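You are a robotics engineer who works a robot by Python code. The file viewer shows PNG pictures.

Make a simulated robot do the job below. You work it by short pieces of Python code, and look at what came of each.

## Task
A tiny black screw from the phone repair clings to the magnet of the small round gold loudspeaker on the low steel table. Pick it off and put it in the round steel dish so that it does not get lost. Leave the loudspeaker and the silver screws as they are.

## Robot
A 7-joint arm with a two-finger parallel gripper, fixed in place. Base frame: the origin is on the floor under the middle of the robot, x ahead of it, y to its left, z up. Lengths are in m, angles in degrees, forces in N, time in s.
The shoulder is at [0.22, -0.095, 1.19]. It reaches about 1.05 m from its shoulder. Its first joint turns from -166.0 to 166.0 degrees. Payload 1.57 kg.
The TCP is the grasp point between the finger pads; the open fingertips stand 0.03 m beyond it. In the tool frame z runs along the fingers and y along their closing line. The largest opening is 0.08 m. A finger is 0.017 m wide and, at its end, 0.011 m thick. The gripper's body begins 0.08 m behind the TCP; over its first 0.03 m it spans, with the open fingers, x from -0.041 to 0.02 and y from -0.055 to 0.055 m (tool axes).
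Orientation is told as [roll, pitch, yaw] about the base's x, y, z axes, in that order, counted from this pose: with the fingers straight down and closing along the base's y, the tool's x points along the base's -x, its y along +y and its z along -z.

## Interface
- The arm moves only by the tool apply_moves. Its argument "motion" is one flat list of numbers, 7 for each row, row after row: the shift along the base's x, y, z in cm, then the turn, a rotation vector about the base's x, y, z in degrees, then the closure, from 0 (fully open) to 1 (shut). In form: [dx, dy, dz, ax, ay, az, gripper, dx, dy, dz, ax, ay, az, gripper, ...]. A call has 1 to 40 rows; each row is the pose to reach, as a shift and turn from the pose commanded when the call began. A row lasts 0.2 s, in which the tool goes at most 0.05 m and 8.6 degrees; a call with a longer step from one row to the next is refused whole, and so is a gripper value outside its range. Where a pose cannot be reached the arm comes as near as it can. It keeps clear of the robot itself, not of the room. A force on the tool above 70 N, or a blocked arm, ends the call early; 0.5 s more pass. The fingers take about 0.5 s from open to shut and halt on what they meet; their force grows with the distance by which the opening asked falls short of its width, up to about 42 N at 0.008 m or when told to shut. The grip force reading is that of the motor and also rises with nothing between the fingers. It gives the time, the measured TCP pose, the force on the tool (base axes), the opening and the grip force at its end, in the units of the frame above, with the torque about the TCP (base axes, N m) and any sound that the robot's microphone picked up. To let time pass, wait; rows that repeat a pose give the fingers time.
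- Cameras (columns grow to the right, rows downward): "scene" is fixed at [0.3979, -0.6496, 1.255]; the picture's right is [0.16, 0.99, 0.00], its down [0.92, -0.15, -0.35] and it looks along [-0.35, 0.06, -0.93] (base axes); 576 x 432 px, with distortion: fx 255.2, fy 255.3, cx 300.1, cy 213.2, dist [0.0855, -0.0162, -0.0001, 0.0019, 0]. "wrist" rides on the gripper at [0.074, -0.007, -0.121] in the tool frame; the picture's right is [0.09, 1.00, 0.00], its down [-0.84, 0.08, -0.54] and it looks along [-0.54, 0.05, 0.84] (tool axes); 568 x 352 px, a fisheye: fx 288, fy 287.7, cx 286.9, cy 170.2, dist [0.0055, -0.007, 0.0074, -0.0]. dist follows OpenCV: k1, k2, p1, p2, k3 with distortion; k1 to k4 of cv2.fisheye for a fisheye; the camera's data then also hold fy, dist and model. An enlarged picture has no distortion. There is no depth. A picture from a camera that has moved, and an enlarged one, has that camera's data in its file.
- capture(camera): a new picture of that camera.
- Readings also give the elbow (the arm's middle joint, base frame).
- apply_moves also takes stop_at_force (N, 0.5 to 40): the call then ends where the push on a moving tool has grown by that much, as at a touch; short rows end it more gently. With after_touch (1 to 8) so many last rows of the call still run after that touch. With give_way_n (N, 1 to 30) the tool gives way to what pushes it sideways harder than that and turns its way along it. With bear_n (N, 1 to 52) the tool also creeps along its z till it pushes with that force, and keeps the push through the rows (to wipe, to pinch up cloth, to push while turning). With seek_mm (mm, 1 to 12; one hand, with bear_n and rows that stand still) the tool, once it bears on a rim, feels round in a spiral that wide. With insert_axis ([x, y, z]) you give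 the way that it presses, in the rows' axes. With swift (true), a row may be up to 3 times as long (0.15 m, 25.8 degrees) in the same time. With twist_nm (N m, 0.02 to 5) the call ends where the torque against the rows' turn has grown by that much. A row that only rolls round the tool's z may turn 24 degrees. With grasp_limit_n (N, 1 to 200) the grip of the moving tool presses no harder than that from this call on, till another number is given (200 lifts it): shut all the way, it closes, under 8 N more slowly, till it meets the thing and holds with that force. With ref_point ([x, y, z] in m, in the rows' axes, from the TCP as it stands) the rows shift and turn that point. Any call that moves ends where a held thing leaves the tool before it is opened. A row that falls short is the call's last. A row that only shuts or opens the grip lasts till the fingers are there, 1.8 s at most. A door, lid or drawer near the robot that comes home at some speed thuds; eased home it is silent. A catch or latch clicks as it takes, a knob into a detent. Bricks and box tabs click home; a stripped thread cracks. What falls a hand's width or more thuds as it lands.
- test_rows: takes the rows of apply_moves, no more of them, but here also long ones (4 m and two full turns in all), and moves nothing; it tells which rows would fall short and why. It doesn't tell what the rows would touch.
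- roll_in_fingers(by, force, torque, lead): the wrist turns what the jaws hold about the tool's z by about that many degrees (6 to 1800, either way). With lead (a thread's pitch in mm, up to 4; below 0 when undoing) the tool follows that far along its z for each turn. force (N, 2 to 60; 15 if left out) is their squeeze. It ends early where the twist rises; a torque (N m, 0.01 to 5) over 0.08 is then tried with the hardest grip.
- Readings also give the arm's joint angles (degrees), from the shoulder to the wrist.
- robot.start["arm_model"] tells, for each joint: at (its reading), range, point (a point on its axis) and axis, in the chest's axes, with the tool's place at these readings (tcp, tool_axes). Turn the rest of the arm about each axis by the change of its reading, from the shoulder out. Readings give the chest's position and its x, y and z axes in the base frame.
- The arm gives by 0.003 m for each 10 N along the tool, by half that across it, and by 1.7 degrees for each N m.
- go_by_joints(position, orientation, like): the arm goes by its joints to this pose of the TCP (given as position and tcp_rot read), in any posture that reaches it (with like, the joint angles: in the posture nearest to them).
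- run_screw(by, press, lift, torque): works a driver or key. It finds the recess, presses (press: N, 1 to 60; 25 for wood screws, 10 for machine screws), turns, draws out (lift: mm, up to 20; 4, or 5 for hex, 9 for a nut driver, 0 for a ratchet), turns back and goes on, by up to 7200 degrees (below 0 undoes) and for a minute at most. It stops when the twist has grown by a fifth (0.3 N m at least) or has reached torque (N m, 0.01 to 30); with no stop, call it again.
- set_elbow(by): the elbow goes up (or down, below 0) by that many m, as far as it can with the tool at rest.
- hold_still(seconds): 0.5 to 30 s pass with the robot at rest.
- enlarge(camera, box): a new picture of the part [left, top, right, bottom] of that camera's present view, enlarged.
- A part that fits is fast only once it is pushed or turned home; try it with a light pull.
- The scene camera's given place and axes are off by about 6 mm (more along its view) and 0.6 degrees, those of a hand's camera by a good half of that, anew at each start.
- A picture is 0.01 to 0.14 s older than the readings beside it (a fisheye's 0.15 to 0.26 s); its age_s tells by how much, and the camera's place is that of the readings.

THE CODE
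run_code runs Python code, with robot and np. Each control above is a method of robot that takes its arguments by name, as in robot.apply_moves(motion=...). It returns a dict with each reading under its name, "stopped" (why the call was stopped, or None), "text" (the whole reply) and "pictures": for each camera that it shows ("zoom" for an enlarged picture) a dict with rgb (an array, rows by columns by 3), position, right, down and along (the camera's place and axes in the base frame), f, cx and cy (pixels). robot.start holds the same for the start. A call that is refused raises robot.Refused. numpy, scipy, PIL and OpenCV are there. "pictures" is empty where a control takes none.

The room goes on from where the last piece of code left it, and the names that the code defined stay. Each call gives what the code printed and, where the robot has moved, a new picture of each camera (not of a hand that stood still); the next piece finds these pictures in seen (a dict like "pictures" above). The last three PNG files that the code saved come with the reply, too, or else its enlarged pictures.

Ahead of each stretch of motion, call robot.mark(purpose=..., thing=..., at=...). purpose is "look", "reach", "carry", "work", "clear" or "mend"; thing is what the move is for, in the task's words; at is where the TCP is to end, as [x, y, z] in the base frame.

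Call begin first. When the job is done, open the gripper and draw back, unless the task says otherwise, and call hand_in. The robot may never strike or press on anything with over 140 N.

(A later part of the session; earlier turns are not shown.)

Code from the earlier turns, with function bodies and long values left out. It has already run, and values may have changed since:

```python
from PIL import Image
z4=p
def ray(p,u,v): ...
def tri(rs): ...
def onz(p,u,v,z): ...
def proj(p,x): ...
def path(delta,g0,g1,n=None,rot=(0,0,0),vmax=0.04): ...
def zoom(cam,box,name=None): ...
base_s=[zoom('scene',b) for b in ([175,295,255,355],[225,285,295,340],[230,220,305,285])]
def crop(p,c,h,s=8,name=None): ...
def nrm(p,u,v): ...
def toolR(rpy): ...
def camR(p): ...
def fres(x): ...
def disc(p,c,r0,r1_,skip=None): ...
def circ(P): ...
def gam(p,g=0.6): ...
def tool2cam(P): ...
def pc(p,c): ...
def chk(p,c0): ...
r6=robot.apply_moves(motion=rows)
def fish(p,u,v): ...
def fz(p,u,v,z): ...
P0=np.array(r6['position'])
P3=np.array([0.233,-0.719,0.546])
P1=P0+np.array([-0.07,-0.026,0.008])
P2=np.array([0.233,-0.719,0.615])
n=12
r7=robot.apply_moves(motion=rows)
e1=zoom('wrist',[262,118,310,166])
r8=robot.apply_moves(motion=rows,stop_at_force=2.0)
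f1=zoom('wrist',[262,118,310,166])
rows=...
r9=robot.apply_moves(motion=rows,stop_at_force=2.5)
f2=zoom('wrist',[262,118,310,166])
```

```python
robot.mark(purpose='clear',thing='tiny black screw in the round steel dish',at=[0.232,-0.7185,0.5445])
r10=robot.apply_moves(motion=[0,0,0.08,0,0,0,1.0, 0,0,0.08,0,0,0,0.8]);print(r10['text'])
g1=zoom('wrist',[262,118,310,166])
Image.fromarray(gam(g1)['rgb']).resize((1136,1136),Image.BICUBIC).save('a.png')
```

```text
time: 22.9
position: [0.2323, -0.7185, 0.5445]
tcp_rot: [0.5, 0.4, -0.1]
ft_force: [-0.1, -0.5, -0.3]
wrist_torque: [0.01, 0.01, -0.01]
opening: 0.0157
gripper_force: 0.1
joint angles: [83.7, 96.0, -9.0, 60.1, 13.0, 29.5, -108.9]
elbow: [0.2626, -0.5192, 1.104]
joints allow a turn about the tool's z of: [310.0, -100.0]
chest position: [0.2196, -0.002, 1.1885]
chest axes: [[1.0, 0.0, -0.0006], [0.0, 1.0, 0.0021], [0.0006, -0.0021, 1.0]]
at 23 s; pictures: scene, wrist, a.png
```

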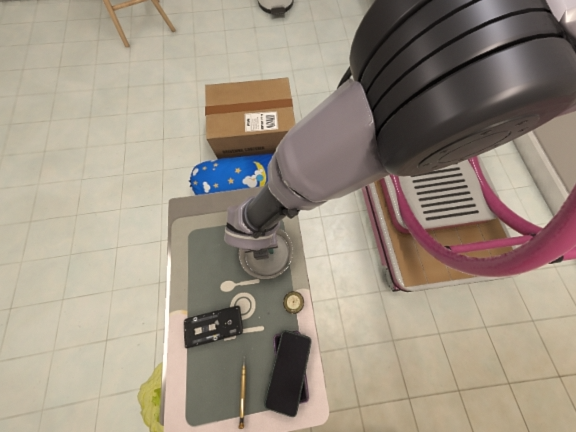

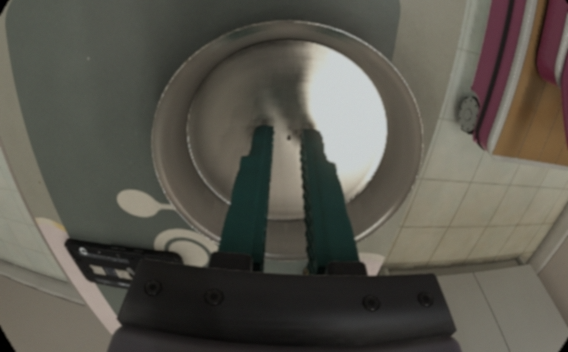

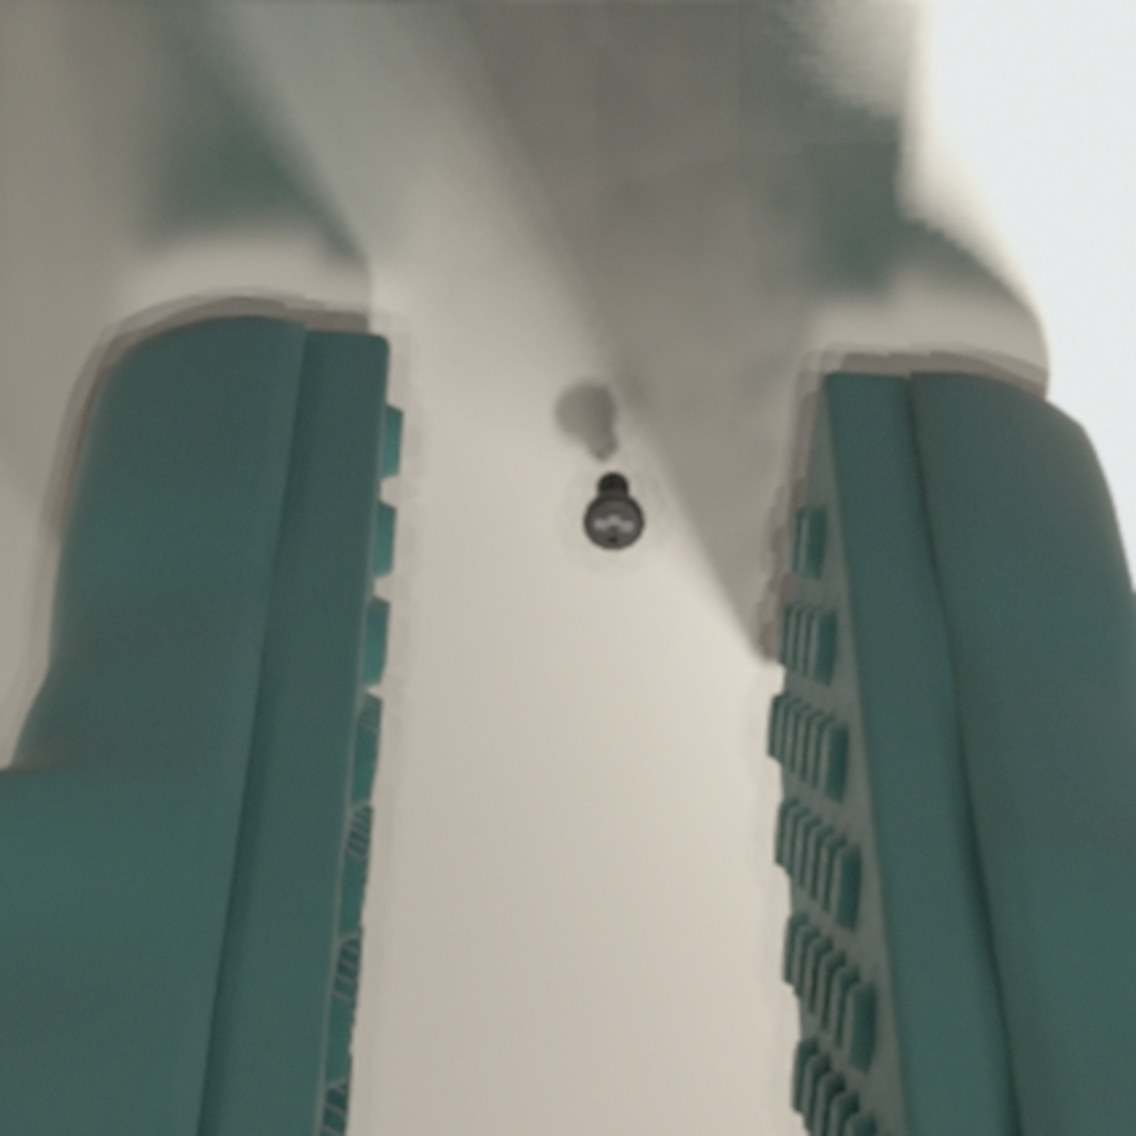

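```python
P0=np.array(r10['position']);P3=np.array([0.195,-0.70,0.70])
P1=P0+np.array([0,0,0.07]);P2=np.array([0.222,-0.713,0.67])
n=8;rows=[]
for i in range(1,n+1):
    t=i/n;s=t*t*(3-2*t)
    q=(1-s)**3*P0+3*(1-s)**2*s*P1+3*(1-s)*s*s*P2+s**3*P3
    rows+=[float(x) for x in (q-P0)*100]+[0,0,0,float(0.8*(1-s))]
robot.mark(purpose='clear',thing='round steel dish',at=[float(x) for x in P3])
r11=robot.apply_moves(motion=rows);print(r11['text'])
h1=zoom('scene',[230,220,305,285])
h2=zoom('scene',[286,297,300,308])
h3=zoom('scene',[175,295,255,355]);h4=zoom('scene',[225,285,295,340])
Image.fromarray(np.vstack([np.hstack([base_s[2]['rgb'],h1['rgb']]),np.hstack([z4['rgb'],h2['rgb']])])).save('a.png')
Image.fromarray(np.vstack([np.hstack([base_s[0]['rgb'],h3['rgb']]),np.hstack([base_s[1]['rgb'],h4['rgb']])])).save('b.png')
w=robot.capture(camera='wrist')['pictures']['wrist']
d=camR(w).T@(np.array([0.234,-0.718,0.509])-w['position']);th=np.arctan2(np.hypot(d[0],d[1]),d[2])
uv=np.array([w['cx'],w['cy']])+w['f']*th*d[:2]/np.hypot(d[0],d[1])
h5=zoom('wrist',[uv[0]-30,uv[1]-30,uv[0]+30,uv[1]+30],'c.png')
```

```text
time: 24.9
position: [0.1953, -0.699, 0.7007]
tcp_rot: [0.0, 0.3, 0.0]
ft_force: [0.6, 0.3, -0.4]
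wrist_torque: [0.01, -0.02, 0.02]
opening: 0.0772
gripper_force: 0.2
joint angles: [87.5, 73.9, -6.9, 85.6, 10.9, 24.9, -111.7]
elbow: [0.2321, -0.5219, 1.2731]
joints allow a turn about the tool's z of: [330.0, -110.0]
chest position: [0.2195, -0.002, 1.1885]
chest axes: [[1.0, 0.0001, -0.0006], [-0.0001, 1.0, 0.0021], [0.0006, -0.0021, 1.0]]
at 25 s; pictures: scene, wrist, a.png, b.png, c.png
```

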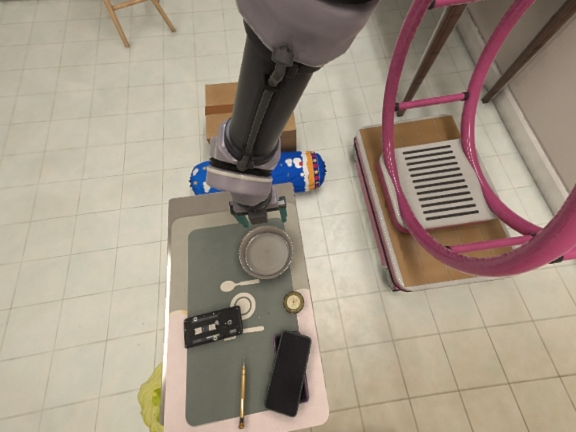

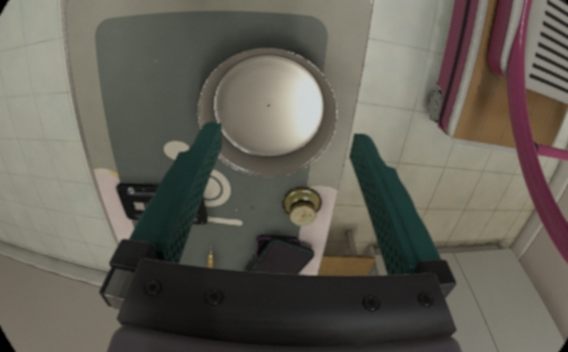

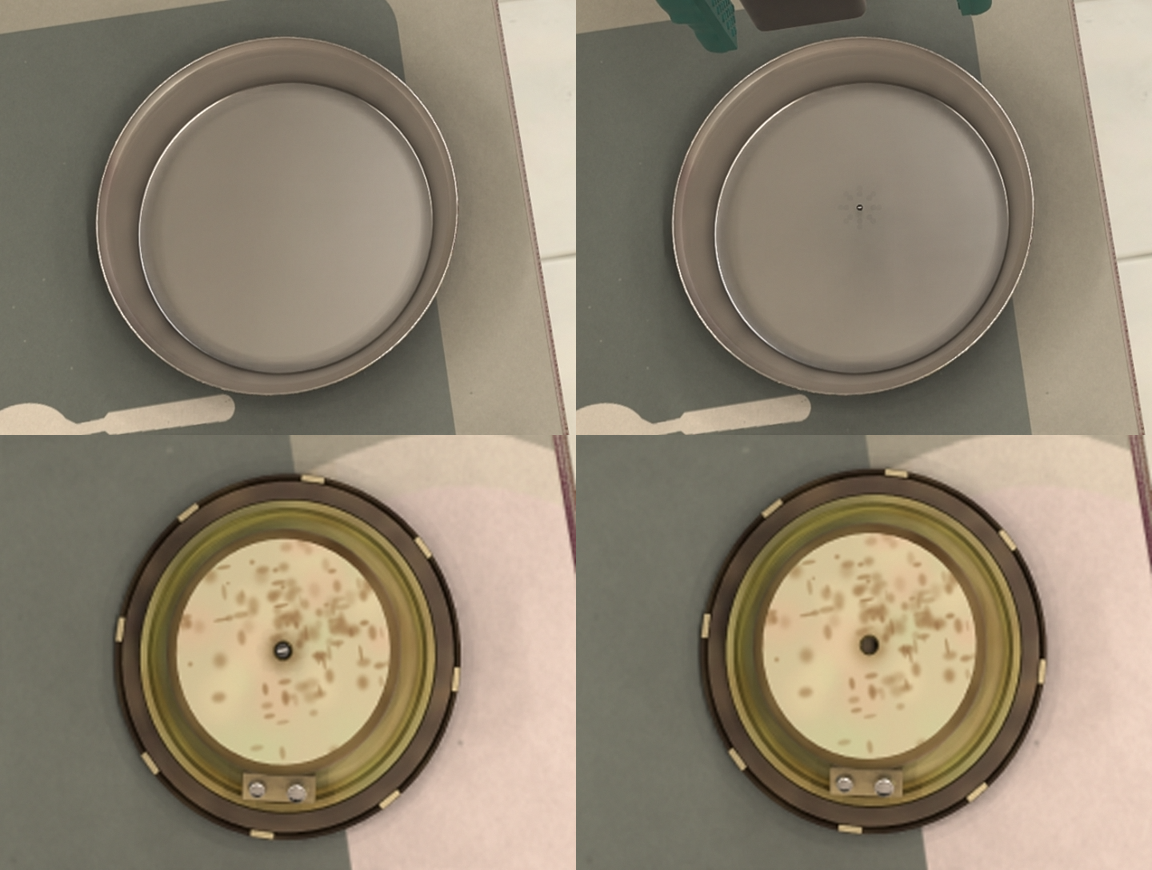

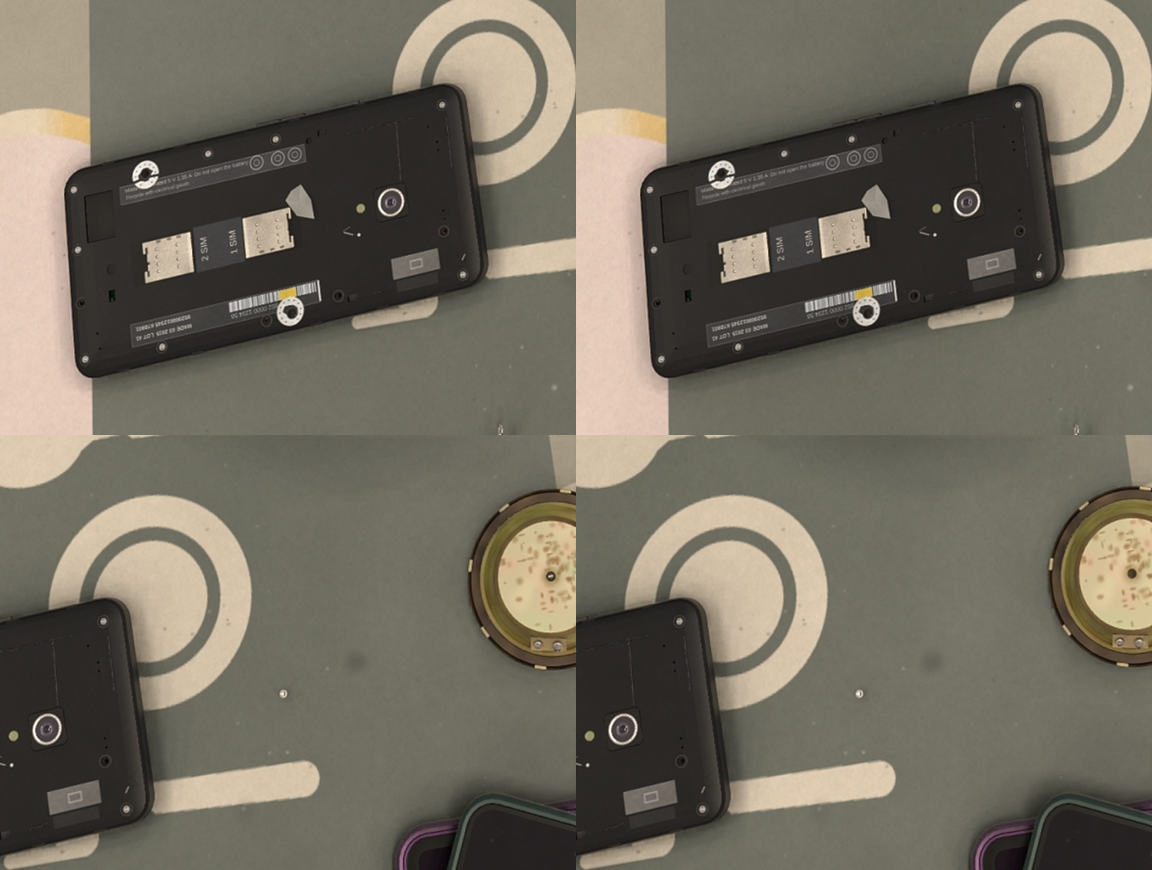

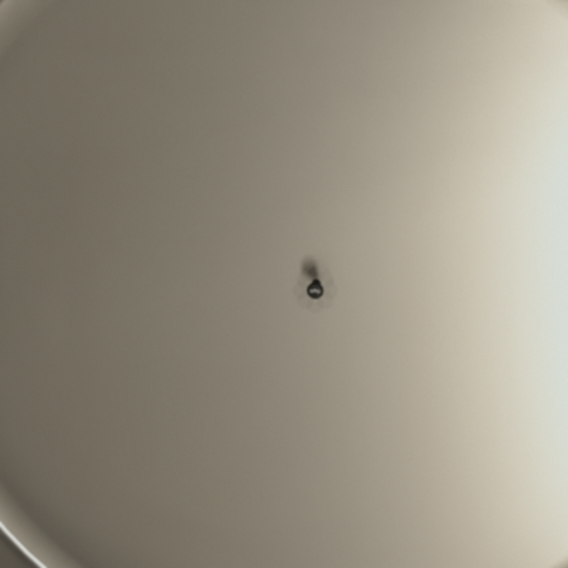

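Request:
hand_in()

```text
Handed in.
```

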